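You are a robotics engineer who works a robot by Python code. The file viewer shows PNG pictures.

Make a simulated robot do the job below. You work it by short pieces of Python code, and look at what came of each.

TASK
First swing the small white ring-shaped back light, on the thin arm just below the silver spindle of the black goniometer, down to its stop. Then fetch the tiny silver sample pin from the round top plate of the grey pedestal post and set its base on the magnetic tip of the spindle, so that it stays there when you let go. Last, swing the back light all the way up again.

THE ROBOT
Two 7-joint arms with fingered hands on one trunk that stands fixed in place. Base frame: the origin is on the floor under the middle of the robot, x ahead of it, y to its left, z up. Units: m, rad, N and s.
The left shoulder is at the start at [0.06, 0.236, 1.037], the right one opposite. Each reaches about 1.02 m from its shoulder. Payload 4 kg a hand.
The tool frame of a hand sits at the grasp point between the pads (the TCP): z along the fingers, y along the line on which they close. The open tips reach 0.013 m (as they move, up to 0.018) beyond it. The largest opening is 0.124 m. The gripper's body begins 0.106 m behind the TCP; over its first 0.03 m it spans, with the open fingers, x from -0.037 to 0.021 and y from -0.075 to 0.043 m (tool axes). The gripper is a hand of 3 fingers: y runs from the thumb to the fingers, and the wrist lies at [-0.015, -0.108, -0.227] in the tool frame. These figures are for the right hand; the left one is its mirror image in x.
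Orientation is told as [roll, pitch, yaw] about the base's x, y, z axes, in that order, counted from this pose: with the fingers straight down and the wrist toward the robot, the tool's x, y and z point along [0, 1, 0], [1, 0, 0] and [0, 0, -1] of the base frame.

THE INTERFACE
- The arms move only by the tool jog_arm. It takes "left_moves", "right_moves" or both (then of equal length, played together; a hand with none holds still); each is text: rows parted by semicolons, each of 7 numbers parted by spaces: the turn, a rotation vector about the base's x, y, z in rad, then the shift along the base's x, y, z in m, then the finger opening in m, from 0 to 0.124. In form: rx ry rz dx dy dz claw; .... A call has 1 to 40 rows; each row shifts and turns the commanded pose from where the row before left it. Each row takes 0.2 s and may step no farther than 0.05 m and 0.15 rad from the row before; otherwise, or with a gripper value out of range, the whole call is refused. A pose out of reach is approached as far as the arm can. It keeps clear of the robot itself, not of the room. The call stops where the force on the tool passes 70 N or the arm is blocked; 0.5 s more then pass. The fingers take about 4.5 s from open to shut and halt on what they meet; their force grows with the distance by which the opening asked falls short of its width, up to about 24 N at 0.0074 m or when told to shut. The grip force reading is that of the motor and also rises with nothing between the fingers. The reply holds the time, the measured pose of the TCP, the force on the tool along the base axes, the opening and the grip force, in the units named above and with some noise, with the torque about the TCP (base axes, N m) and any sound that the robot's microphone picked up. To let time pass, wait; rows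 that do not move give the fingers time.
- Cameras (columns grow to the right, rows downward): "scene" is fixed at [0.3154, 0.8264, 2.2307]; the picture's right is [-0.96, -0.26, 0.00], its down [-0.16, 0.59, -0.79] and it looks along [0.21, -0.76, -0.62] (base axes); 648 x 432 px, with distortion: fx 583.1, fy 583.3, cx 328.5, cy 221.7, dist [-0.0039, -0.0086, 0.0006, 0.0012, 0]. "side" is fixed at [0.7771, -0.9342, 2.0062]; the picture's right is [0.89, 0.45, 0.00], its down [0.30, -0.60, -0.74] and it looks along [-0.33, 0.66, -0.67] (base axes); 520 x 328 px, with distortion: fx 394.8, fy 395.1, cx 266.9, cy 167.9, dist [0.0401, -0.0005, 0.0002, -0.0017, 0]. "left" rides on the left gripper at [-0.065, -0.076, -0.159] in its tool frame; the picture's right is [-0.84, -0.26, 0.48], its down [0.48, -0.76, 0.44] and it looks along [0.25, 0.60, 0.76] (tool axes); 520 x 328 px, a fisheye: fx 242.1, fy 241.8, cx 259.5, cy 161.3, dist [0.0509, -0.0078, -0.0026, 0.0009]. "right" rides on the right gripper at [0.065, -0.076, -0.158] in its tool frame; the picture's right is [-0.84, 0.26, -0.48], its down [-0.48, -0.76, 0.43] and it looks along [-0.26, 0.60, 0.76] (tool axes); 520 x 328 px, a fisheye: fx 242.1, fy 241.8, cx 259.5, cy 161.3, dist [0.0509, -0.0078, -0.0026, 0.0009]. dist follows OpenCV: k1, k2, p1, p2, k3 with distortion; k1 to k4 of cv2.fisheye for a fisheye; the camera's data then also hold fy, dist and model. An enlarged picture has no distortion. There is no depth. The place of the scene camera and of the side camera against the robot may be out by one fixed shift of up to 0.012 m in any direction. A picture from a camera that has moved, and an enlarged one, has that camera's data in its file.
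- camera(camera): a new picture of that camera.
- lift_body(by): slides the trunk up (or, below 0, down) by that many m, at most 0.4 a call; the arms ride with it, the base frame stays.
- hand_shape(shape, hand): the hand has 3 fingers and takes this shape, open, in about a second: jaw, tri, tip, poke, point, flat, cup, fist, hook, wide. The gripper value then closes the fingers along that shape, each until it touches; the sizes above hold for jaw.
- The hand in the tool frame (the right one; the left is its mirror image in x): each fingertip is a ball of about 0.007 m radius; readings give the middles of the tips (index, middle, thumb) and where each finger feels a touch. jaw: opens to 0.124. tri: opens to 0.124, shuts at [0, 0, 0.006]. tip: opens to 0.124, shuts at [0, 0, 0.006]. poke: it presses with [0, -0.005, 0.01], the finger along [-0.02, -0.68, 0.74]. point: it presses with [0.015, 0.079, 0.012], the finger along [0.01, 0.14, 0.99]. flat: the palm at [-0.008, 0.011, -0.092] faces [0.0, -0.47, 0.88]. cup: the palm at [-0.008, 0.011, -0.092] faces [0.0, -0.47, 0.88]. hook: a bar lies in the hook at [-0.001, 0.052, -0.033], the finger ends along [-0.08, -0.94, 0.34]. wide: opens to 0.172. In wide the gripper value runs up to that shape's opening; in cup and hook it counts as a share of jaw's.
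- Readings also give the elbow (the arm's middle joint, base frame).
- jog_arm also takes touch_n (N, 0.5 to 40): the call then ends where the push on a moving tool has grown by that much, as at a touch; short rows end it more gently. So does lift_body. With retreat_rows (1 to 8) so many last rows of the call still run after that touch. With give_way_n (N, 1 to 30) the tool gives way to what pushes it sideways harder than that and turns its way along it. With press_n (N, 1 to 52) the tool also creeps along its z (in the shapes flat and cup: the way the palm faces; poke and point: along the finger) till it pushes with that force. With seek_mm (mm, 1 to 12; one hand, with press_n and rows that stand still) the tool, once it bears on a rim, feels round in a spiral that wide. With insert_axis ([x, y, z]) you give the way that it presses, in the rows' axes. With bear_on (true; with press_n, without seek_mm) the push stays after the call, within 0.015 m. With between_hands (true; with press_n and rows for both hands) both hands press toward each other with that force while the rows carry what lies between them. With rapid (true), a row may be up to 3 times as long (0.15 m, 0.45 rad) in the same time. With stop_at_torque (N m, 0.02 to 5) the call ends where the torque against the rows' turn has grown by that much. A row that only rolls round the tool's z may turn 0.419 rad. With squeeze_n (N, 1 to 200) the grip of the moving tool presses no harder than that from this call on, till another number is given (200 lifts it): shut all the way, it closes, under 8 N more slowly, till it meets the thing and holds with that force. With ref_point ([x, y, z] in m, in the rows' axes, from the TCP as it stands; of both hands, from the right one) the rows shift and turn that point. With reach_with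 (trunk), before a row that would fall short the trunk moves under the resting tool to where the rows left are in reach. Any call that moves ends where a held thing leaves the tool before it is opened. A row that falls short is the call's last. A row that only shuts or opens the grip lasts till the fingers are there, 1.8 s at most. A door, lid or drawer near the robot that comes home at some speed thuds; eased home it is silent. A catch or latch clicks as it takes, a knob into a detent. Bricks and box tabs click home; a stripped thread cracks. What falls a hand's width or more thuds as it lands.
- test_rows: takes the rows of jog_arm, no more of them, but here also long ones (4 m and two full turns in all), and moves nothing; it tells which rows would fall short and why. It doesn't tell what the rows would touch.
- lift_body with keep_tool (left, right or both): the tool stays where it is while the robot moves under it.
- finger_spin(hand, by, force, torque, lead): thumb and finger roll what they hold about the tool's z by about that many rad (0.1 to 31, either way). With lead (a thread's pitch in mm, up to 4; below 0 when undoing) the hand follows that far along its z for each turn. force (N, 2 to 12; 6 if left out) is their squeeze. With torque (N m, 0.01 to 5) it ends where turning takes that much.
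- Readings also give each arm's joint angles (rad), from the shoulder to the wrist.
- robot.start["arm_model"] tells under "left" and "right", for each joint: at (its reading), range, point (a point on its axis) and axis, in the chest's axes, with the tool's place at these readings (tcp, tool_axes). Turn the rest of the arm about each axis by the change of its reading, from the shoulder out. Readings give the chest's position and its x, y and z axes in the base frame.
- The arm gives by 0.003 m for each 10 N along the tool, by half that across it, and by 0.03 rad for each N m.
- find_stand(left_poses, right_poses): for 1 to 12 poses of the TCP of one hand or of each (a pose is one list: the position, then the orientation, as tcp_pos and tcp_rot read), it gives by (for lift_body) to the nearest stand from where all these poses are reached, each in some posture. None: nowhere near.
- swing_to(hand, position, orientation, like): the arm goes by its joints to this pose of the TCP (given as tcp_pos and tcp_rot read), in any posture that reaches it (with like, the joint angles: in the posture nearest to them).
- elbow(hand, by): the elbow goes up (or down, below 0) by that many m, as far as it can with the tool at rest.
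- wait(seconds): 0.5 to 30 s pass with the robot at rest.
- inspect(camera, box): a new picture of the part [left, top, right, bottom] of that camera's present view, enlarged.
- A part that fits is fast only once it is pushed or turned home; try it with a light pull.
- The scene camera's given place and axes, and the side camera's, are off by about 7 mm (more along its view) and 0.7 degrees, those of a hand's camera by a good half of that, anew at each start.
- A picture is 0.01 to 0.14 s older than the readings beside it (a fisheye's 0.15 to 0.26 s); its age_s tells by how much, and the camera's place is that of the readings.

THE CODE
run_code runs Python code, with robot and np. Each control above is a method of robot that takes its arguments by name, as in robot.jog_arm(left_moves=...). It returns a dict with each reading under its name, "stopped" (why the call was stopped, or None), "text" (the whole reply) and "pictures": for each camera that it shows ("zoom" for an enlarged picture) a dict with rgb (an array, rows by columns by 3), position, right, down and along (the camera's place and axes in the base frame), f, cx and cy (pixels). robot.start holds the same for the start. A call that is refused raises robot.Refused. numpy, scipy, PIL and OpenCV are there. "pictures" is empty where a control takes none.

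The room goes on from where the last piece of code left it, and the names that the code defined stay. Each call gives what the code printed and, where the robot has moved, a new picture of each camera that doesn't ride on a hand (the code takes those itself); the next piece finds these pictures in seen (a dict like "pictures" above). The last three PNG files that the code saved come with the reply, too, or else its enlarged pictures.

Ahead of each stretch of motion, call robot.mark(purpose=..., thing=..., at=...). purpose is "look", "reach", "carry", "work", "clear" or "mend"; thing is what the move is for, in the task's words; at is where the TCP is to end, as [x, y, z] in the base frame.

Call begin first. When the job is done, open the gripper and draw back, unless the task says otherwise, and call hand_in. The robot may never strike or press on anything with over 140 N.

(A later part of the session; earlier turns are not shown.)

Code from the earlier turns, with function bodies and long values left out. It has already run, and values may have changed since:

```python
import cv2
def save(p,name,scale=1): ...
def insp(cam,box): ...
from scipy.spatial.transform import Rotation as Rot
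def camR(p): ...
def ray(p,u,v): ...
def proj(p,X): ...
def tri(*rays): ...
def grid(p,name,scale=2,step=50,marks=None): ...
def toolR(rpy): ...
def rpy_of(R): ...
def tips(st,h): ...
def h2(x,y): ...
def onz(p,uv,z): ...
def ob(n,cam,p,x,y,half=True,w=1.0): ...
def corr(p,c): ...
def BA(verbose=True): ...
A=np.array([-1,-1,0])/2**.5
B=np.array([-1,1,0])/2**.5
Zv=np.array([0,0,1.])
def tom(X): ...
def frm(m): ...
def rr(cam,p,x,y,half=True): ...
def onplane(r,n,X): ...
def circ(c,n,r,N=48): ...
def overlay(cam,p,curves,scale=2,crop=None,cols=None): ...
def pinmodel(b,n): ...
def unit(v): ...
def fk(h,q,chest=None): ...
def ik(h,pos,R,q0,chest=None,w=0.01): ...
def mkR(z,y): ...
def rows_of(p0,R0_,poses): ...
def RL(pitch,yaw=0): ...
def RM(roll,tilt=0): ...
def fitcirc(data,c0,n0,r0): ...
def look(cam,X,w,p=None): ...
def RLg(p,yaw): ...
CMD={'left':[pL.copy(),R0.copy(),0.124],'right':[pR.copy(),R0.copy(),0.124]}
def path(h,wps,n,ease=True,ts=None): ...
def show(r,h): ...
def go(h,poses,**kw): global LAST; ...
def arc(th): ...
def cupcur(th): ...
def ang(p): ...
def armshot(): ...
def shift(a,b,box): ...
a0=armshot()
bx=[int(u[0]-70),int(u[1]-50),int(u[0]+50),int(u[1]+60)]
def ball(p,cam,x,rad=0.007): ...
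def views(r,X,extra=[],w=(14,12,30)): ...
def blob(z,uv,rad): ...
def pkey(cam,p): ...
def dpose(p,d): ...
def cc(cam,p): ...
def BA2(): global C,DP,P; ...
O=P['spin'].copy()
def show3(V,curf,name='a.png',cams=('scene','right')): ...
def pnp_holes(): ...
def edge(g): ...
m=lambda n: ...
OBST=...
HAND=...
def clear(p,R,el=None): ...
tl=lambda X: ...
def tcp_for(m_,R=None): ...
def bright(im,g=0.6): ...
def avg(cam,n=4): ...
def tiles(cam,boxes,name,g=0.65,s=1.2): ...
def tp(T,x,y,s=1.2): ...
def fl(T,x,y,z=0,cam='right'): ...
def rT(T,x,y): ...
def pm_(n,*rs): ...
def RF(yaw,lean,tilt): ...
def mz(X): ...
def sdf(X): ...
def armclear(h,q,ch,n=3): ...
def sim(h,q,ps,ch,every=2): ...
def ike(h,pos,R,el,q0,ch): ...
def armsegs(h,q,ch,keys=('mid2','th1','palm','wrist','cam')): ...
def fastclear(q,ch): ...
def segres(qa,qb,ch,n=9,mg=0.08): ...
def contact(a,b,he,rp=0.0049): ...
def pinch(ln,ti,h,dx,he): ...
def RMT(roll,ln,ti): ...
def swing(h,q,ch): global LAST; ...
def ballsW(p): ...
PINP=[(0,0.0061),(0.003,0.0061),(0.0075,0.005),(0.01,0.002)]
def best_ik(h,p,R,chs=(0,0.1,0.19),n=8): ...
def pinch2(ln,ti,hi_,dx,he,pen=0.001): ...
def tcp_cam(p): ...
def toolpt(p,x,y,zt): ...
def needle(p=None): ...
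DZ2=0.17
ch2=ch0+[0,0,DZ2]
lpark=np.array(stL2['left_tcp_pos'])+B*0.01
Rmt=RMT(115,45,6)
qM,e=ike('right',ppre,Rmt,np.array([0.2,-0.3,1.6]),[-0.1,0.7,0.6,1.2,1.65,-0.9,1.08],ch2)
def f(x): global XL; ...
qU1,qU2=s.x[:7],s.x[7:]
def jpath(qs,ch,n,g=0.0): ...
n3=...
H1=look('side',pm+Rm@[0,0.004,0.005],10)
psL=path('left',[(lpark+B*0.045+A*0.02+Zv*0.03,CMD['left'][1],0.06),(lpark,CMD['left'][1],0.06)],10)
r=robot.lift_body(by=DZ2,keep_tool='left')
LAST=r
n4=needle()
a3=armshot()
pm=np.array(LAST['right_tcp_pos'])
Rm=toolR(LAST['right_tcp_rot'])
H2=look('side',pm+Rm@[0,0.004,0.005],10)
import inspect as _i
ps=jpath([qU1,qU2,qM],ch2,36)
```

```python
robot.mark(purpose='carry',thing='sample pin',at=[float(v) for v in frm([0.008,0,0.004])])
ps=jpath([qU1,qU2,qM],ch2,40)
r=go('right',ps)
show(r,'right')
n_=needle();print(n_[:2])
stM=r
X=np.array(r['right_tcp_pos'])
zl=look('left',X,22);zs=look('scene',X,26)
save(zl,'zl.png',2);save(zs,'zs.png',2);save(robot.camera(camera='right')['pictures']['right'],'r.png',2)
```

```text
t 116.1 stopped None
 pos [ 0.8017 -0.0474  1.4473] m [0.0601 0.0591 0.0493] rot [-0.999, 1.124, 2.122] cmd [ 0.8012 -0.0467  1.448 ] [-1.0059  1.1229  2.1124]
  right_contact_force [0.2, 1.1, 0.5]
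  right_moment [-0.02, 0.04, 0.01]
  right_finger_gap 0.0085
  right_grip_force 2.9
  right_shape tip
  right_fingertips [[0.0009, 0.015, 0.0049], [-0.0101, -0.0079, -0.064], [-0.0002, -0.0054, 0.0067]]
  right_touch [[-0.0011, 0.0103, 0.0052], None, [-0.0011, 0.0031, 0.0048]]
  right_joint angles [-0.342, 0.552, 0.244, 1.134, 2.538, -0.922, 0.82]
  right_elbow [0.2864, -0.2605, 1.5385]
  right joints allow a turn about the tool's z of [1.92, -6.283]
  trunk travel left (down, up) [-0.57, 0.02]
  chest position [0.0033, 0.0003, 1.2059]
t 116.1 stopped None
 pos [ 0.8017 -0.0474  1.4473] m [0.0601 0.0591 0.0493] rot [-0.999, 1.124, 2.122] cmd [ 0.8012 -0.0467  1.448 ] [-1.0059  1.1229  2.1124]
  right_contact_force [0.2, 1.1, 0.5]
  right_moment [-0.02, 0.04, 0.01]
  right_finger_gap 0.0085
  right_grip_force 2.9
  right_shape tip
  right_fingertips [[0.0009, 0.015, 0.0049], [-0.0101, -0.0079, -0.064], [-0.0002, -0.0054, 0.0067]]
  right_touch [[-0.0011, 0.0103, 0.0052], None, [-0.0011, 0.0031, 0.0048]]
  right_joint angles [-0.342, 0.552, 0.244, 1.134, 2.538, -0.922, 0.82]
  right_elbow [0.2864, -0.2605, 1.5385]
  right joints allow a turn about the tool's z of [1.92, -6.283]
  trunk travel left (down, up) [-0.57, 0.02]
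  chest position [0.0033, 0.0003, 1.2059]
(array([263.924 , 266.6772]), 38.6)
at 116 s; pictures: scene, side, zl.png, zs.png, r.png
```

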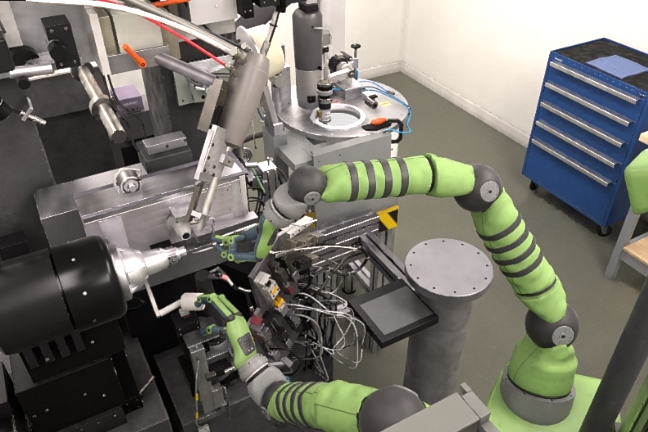

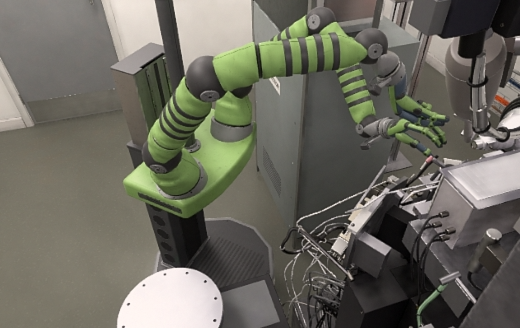

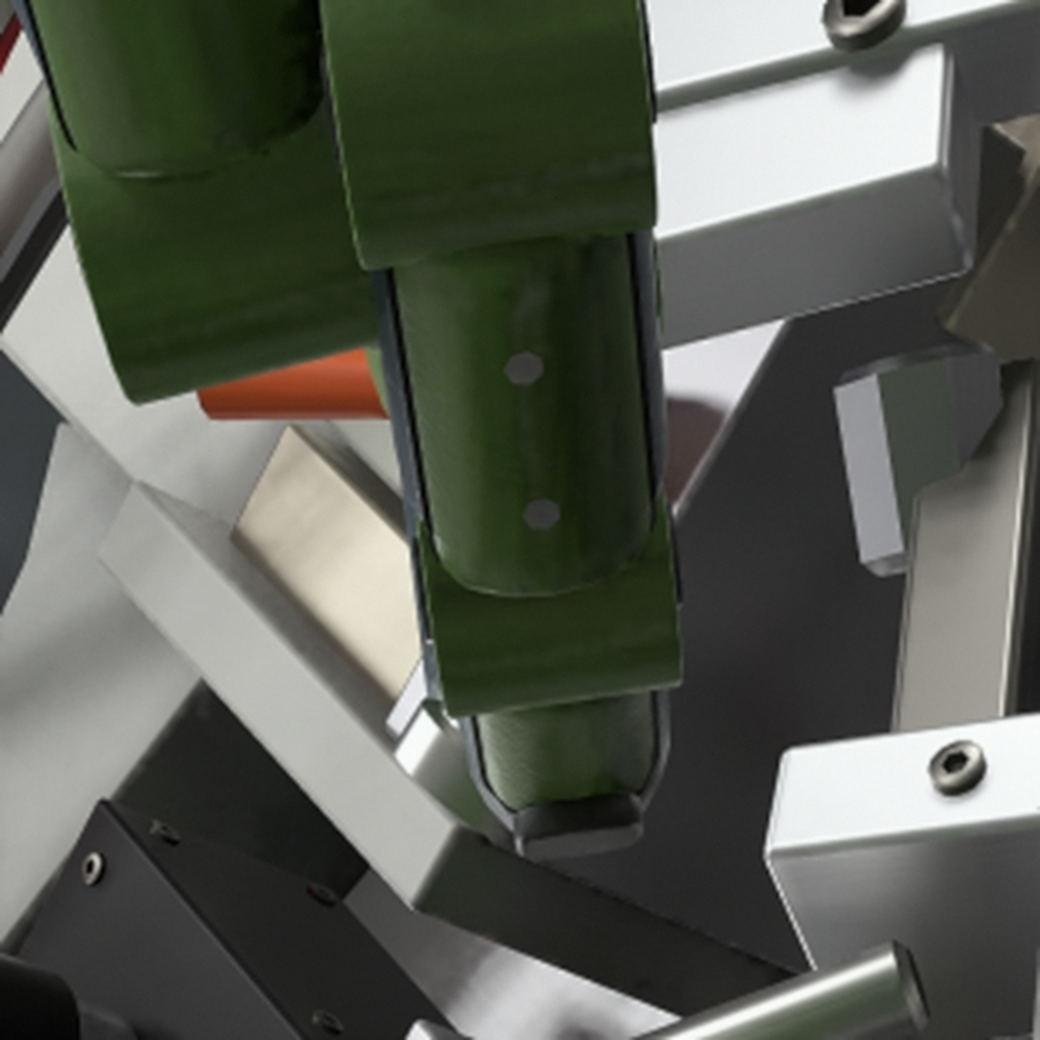

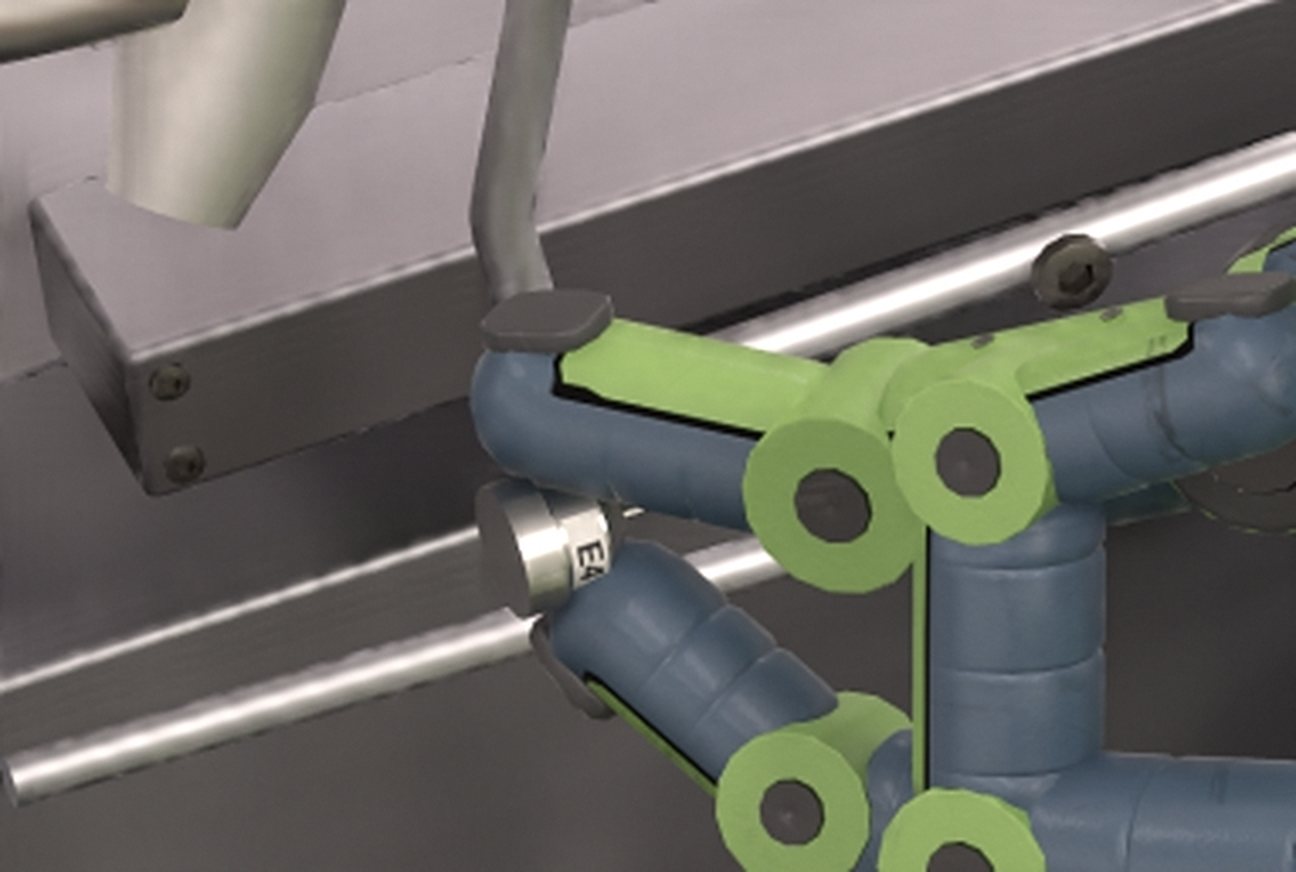

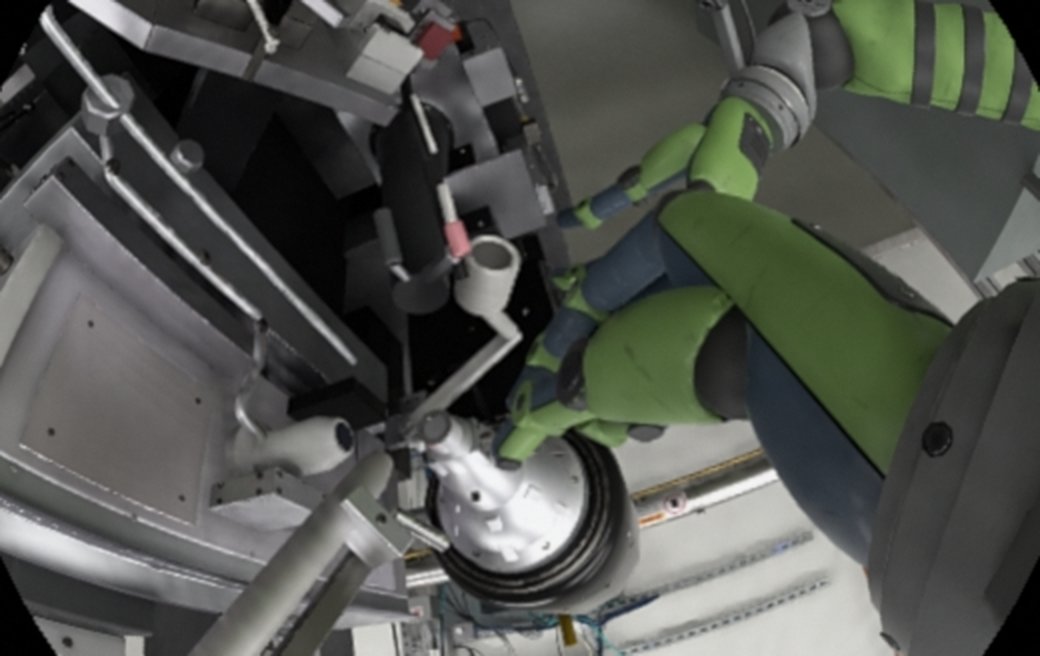

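```python
pc,Rc=tcp_cam(robot.camera(camera='right')['pictures']['right'])
print(pc,CMD['right'][0],Rot.from_matrix(Rc@CMD['right'][1].T).as_rotvec())
Xp=pc+Rc@np.array([-0.002,0.005,0.007])
S1=look('scene',Xp,11);D1=look('side',Xp,12);L1=look('left',Xp,12)
save(S1,'s1.png',2);save(D1,'d1.png',2);save(L1,'l1.png',2)
```

```text
[ 0.8013 -0.0463  1.4487] [ 0.8012 -0.0467  1.448 ] [-0.002   0.0038  0.0011]
at 116 s; pictures: s1.png, d1.png, l1.png
```

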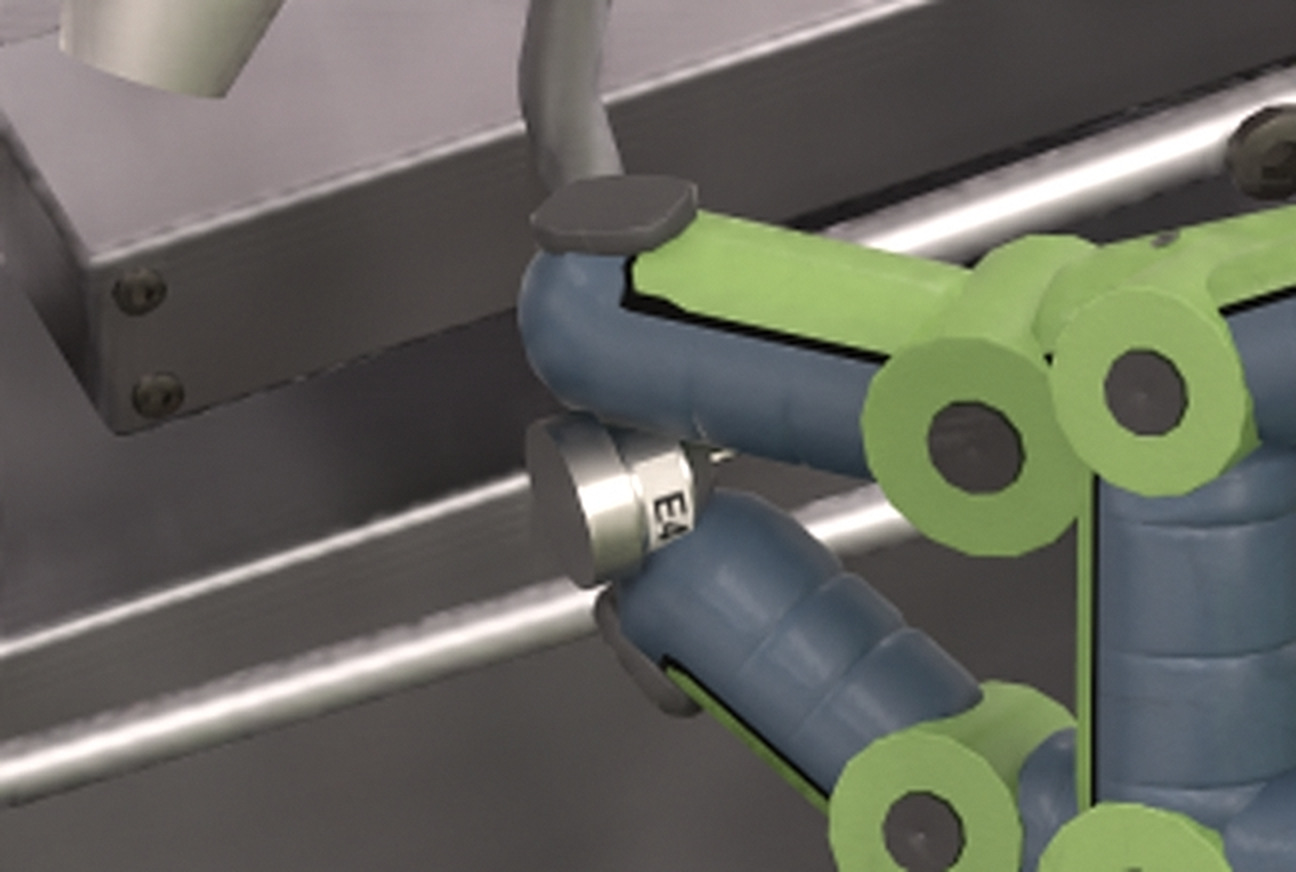

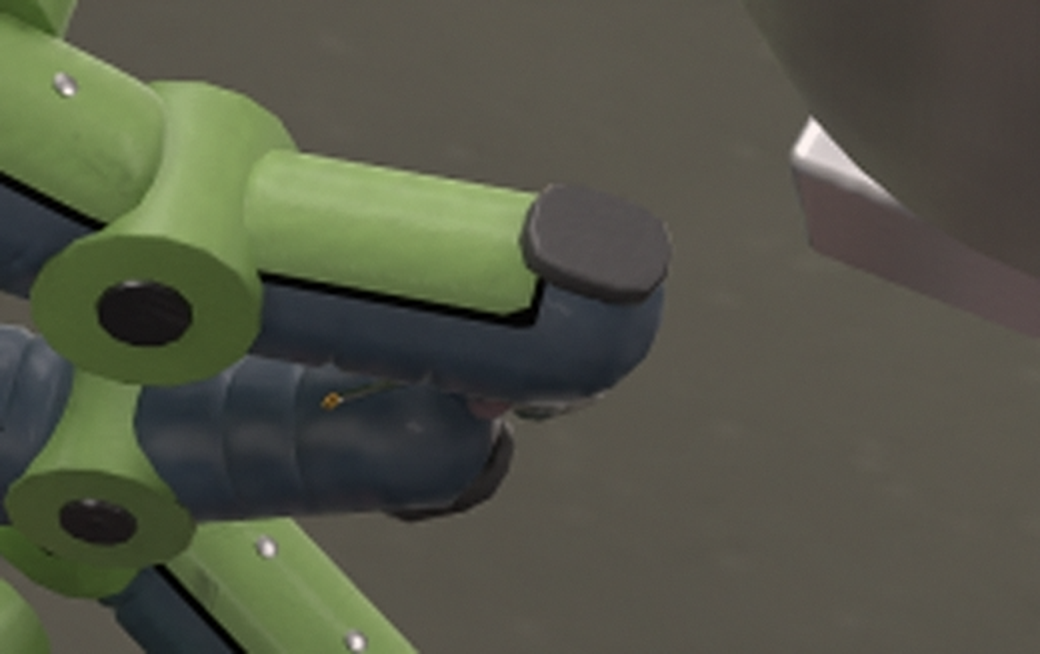

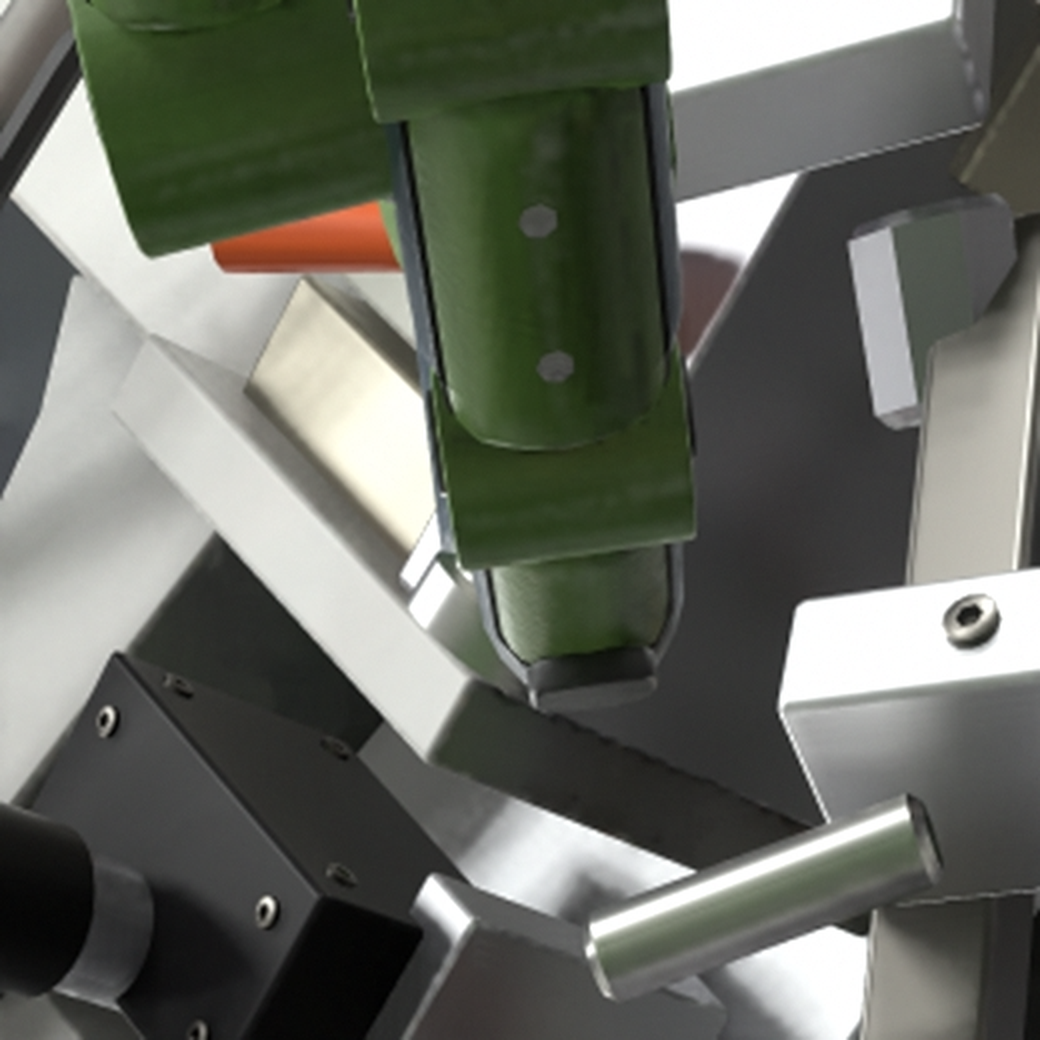

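```python
def avg(cam,X,w,n=6):
    p0=robot.camera(camera=cam)['pictures'][cam]
    ps=[look(cam,X,w,p0) for i in range(n)]
    p=dict(ps[0]);p['rgb']=np.mean([q['rgb'].astype(float) for q in ps],0).round().astype(np.uint8)
    for k in('position','right','down','along'): p[k]=np.mean([q[k] for q in ps],0)
    return p
S1=avg('scene',Xp,11);D1=avg('side',Xp,12)
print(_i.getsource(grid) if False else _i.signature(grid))
def big(p,crop,s,name,step=10,curves=None,cam=None,gain=1):
    im=p['rgb'] if gain==1 else np.clip(255*(p['rgb']/255.)**(1/gain),0,255).astype(np.uint8)
    q=dict(p);q['rgb']=im
    im=overlay(cam,q,curves,scale=s,crop=crop) if curves is not None else cv2.resize(im[crop[1]:crop[3],crop[0]:crop[2]],None,fx=s,fy=s,interpolation=cv2.INTER_CUBIC)
    im=np.ascontiguousarray(im)
    for x in range((crop[0]//step+1)*step,crop[2],step):
        u=int((x-crop[0]+.5)*s);cv2.line(im,(u,0),(u,8),(255,255,0),1);cv2.putText(im,str(x),(u-12,22),0,0.4,(255,255,0),1)
        for y in range((crop[1]//step+1)*step,crop[3],step):
            v=int((y-crop[1]+.5)*s);cv2.circle(im,(u,v),1,(255,255,0),-1)
    for y in range((crop[1]//step+1)*step,crop[3],step):
        v=int((y-crop[1]+.5)*s);cv2.putText(im,str(y),(2,v+4),0,0.4,(255,255,0),1)
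    save(im,name)
big(S1,[245,185,385,315],8,'s1.png',gain=1.3)
big(D1,[150,160,330,240],7,'d1.png',gain=1.5)
big(L1,[185,230,305,360],8,'l1.png')
```

```text
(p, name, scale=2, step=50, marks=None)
at 116 s; pictures: s1.png, d1.png, l1.png
```

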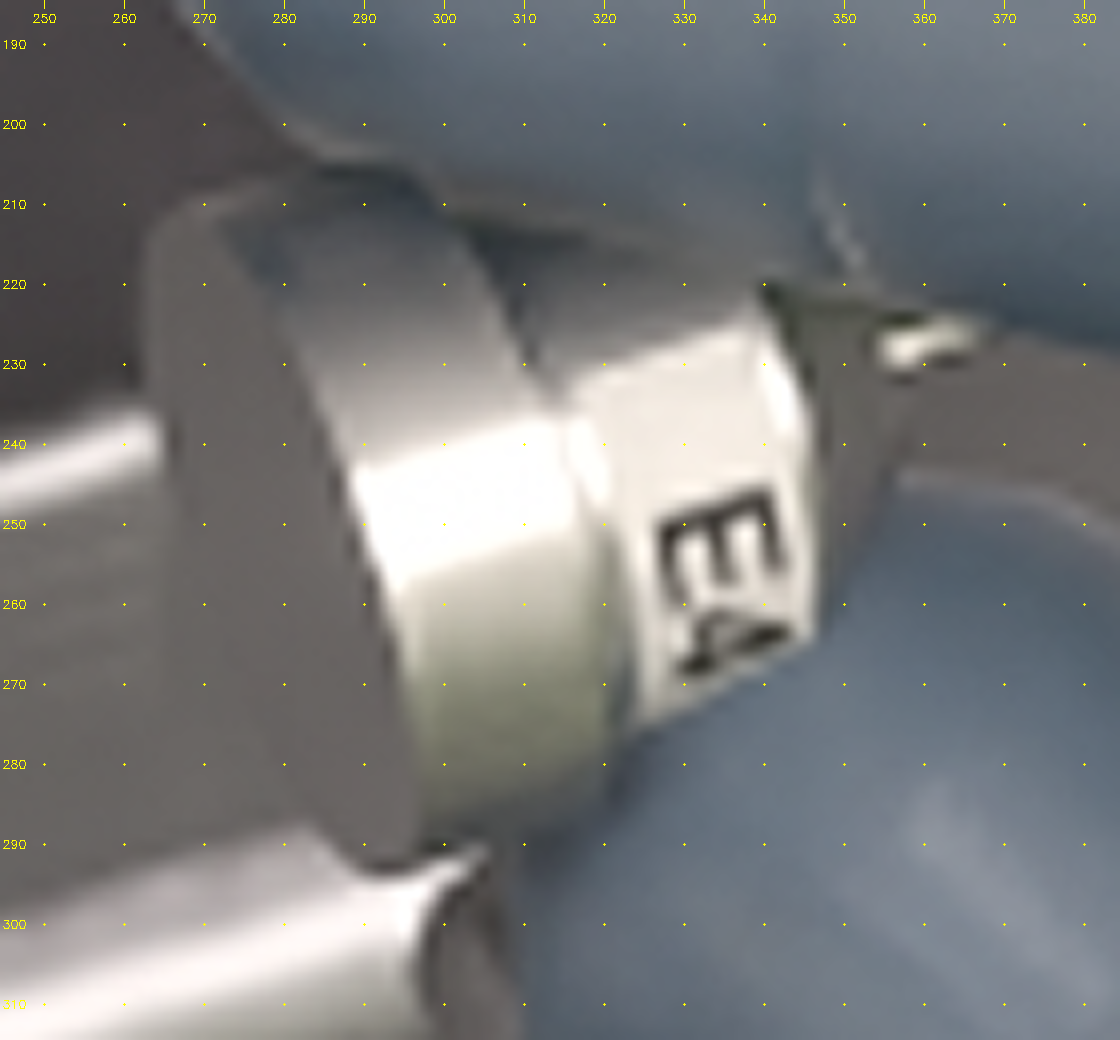

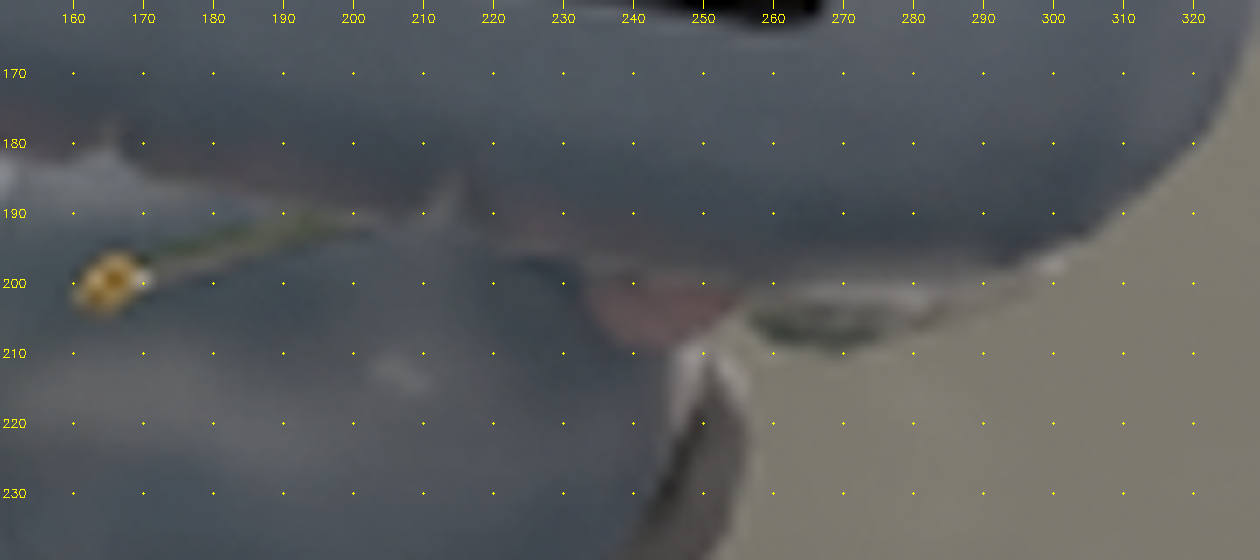

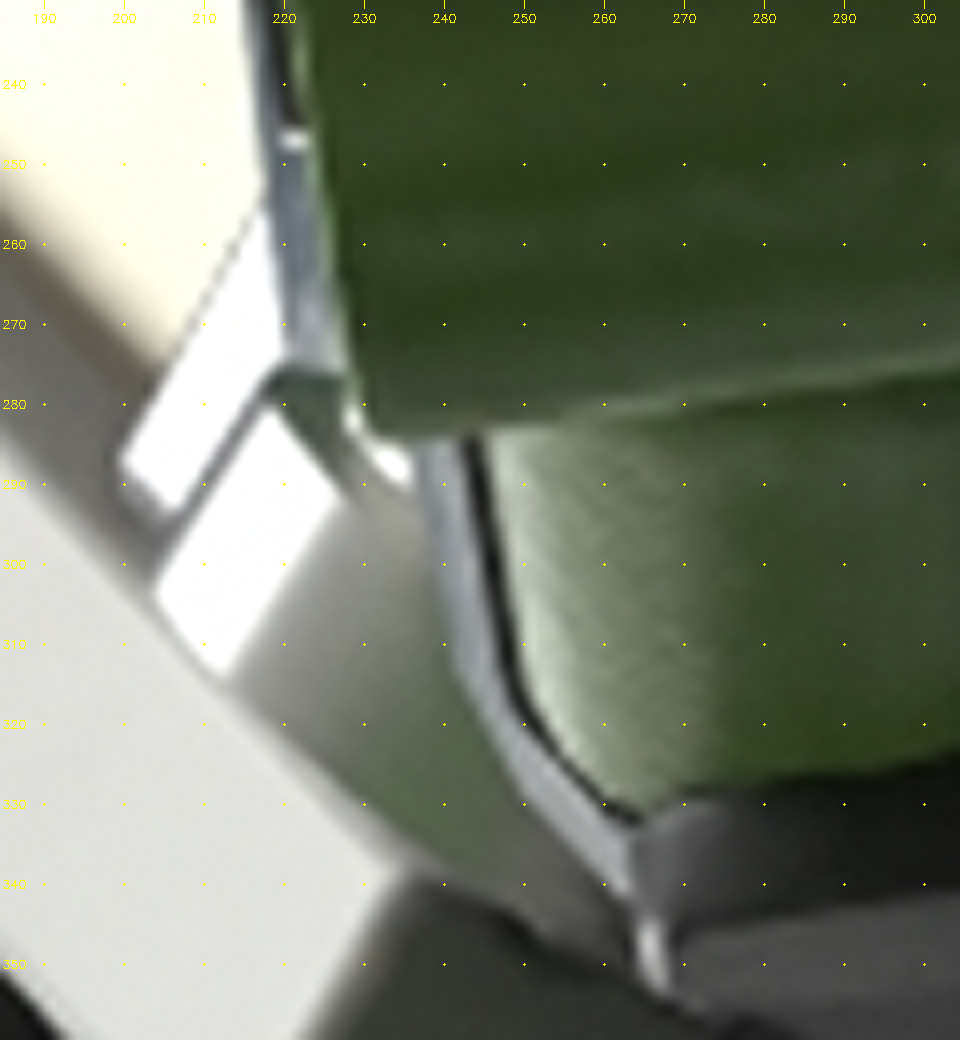

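```python
from scipy.optimize import least_squares
def cdist(q,c,n,r_,pts):
    uv=proj(q,circ(c,n,r_,361));pts=np.array(pts,float)
    a=uv[:-1];d=uv[1:]-a;out=[]
    for p in pts:
        t=np.clip(((p-a)*d).sum(1)/(d*d).sum(1),0,1);e=p-(a+t[:,None]*d);i=np.linalg.norm(e,axis=1).argmin()
        out.append(np.sign(d[i,0]*e[i,1]-d[i,1]*e[i,0])*np.linalg.norm(e[i]))
    return np.array(out)
bS=[(270,209.5),(275.5,216),(281,225),(285,234),(288,243),(290.5,250),(293,258),(295,268),(296.7,278),(297,286),(294,293),(288,292.3),(283,288),(265,241),(263.3,234),(262.3,225),(262.6,216),(266,210)]
fS=[(297,206.5),(302,213),(306,220),(309.5,228),(317.5,252),(319.5,262),(320.5,272),(320,282)]
bL=[(204,305),(212,314.5),(221,323),(230,332),(240,339)]
qS,qD,qL=cc('scene',S1),cc('side',D1),cc('left',L1)
nn=needle();qR=cc('right',nn[2])
def nv(x): 
    n=A+x[0]*B+x[1]*Zv;return n/np.linalg.norm(n)
def res(x,full=True):
    b=frm(x[:3]);n=nv(x[3:5]);r_,h1,ht=x[5:8]
    o=[cdist(qS,b,n,r_,bS),cdist(qS,b+n*h1,n,r_,fS),[(r_-0.006)*3000]]
    if full:
        oD,oL,oR=x[8:10],x[10:12],x[12:14]
        t=proj(qD,b+n*ht)+oD;t2=proj(qD,b+n*0.014)+oD;d=(t2-t)/np.linalg.norm(t2-t);e=np.array([195,192])-t
        o+=[t-[165,200],[e[0]*d[1]-e[1]*d[0]],oD/6,cdist(qL,b,n,r_,np.array(bL)-oL),oL/9,(proj(qR,b+n*ht)+oR-nn[0]),oR/7,[(ht-0.021)*2000]]
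        d=proj(qL,b+n*0.003)-proj(qL,b);d/=np.linalg.norm(d);e=np.array([14.25,-23.25]);o+=[[2*(e[0]*d[1]-e[1]*d[0])]]
    else: o+=[[(x[2]-0.042)*1000]]
    return np.concatenate(o)
x0=np.r_[tom(pc+Rc@[-0.006,0.006,0.011]),0,0,0.006,0.0035,0.021,np.zeros(6)]
print(x0[:3])
for full in (False,True):
    s=least_squares(lambda x:res(x,full),x0,x_scale=np.r_[[1e-3]*3,.05,.05,1e-4,1e-4,1e-3,[3]*6]);x=s.x
    print(full,np.round(x,4),np.round(s.fun,1))
    print(' tool base',(frm(x[:3])-pc)@Rc,'tool axis',nv(x[3:5])@Rc)
bW,nW=frm(x[:3]),nv(x[3:5])
PINP=[(0,0.006),(x[6],0.006),(0.0075,0.005),(0.01,0.002)]
big(S1,[245,185,385,315],6,'s1.png',gain=1.3,curves=pinmodel(bW,nW),cam='scene')
big(D1,[150,120,330,240],6,'d1.png',gain=1.5,curves=pinmodel(bW,nW),cam='side')
big(L1,[165,200,335,370],5,'l1.png',curves=pinmodel(bW,nW),cam='left')
```

```text
[0.0471 0.0589 0.045 ]
False [ 0.0466  0.059   0.042  -0.0325 -0.0476  0.006   0.0034  0.021   0.      0.      0.      0.      0.      0.    ] [-0.8 -0.1 -0.1  0.1  0.5  0.3  0.   0.2 -0.2 -0.5  0.3  0.3 -0.6  0.2 -0.1 -0.1 -0.   0.3  0.4  0.1 -0.   0.1 -0.2 -0.2 -0.1 -0.2  0.1  0. ]
 tool base [-0.0053  0.0087  0.012 ] tool axis [ 0.7399 -0.071  -0.6689]
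True [ 0.0464  0.0598  0.0427 -0.0319 -0.0435  0.0061  0.0035  0.0209 -2.3146  0.9566 -0.2047 13.6787 -2.1738 11.0096] [-0.8 -0.2 -0.2 -0.1  0.4  0.2 -0.   0.1 -0.2 -0.4  0.4  0.1 -0.8  0.2 -0.2 -0.1  0.1  0.5  0.4  0.1 -0.1  0.  -0.2 -0.1  0.  -0.1  0.2  0.2  0.3
 -0.3 -0.4  0.2  0.  -0.4 -0.5  0.7  0.3 -0.   1.5  0.  -0.2 -0.3  1.6 -0.3  0.6]
 tool base [-0.0062  0.0085  0.0114] tool axis [ 0.7383 -0.0745 -0.6704]
at 116 s; pictures: s1.png, d1.png, l1.png
```

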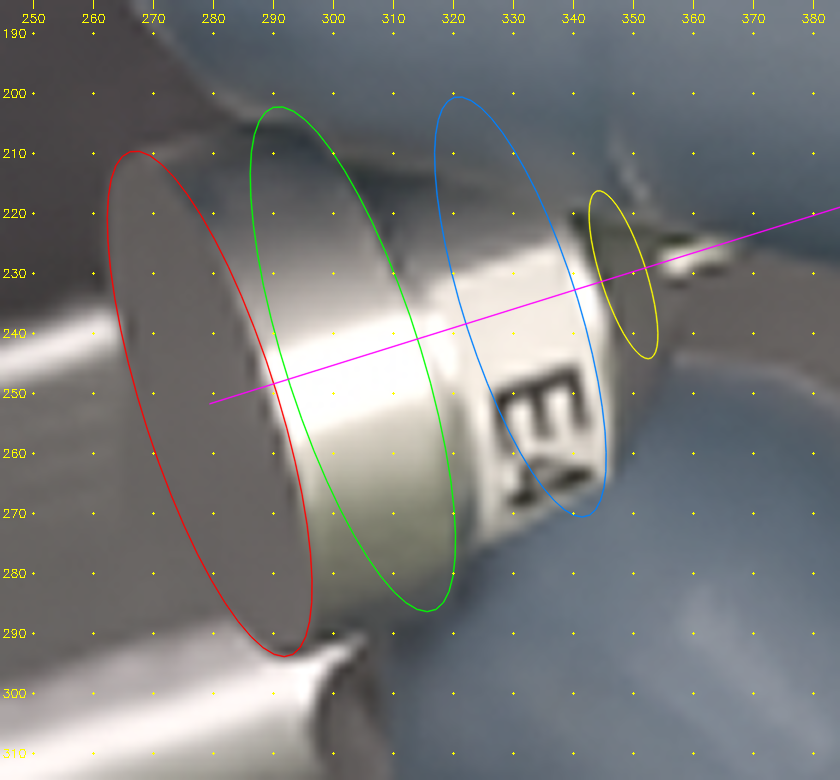

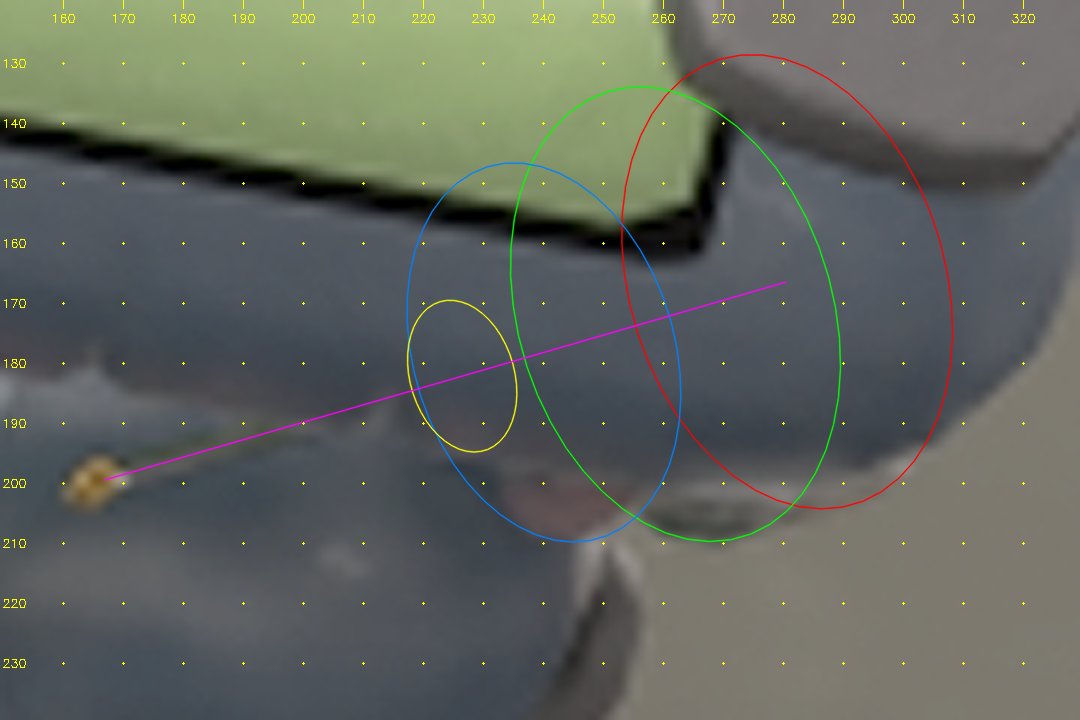

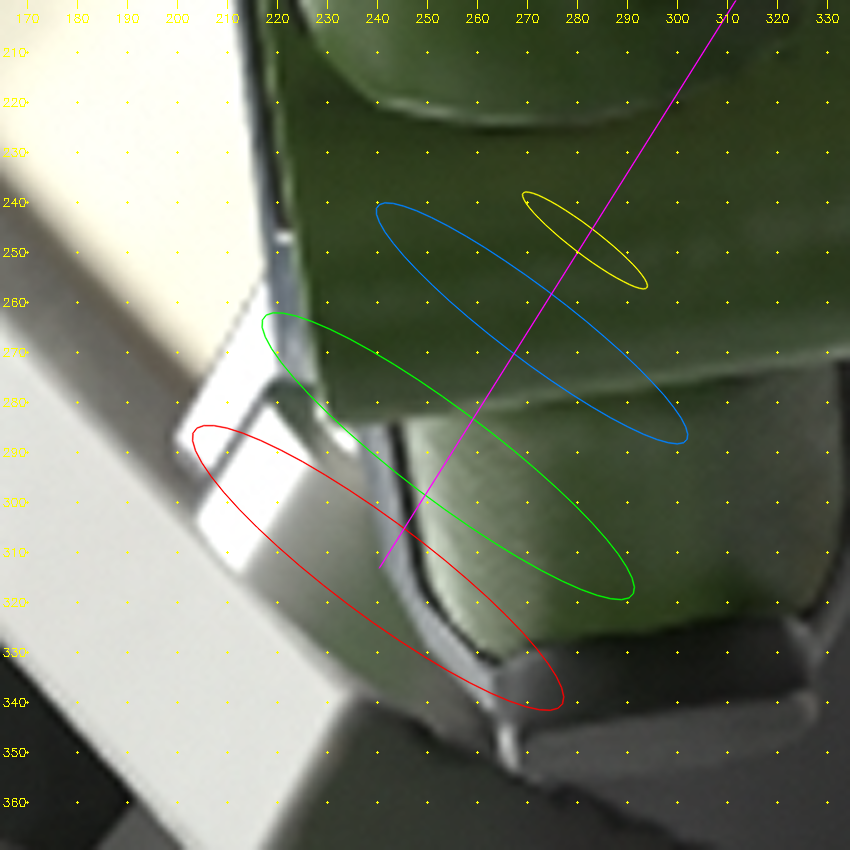

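```python
bT=np.array([-0.0058,0.0086,0.0117]);nT=np.array([0.739,-0.073,-0.670]);nT/=np.linalg.norm(nT)
for sp in [(303,292),(298,298),(297,305)]:
    X,e=tri(ray(qS,*sp),ray(qL,266+0.2,352-13.7));d=X-bW
    print(sp,'h',d@nW,'lat',tom(O+d-nW*(d@nW)),e)
X,e=tri(ray(qS,310,156),ray(qD,288+2.3,154-1));d=X-bW;print('thumb ball h',d@nW,tom(O+d-nW*(d@nW)),e)
S0=avg('scene',O,11);L0=avg('left',O,12);R0z=avg('right',O,12)
cv=[circ(O,A,0.011),circ(O,A,0.0075),circ(O-A*0.002,A,0.0075)]
big(S0,[200,120,440,320],4,'s1.png',step=20,curves=cv,cam='scene')
big(L0,[150,150,370,370],4,'l1.png',step=20,curves=cv,cam='left')
big(R0z,[150,150,370,370],4,'d1.png',step=20,curves=cv,cam='right')
```

```text
(303, 292) h 0.0016118993565713382 lat [-0.0003  0.0009 -0.0076] [0.0009 0.0009]
(298, 298) h 0.0012245984041478822 lat [-0.0003  0.0011 -0.008 ] [0.0004 0.0004]
(297, 305) h 0.0011052195720836966 lat [-0.0003  0.0016 -0.0087] [0.0001 0.0001]
thumb ball h 0.007399936945794931 [ 0.0002 -0.0069  0.0093] [0.0006 0.0006]
at 116 s; pictures: s1.png, l1.png, d1.png
```

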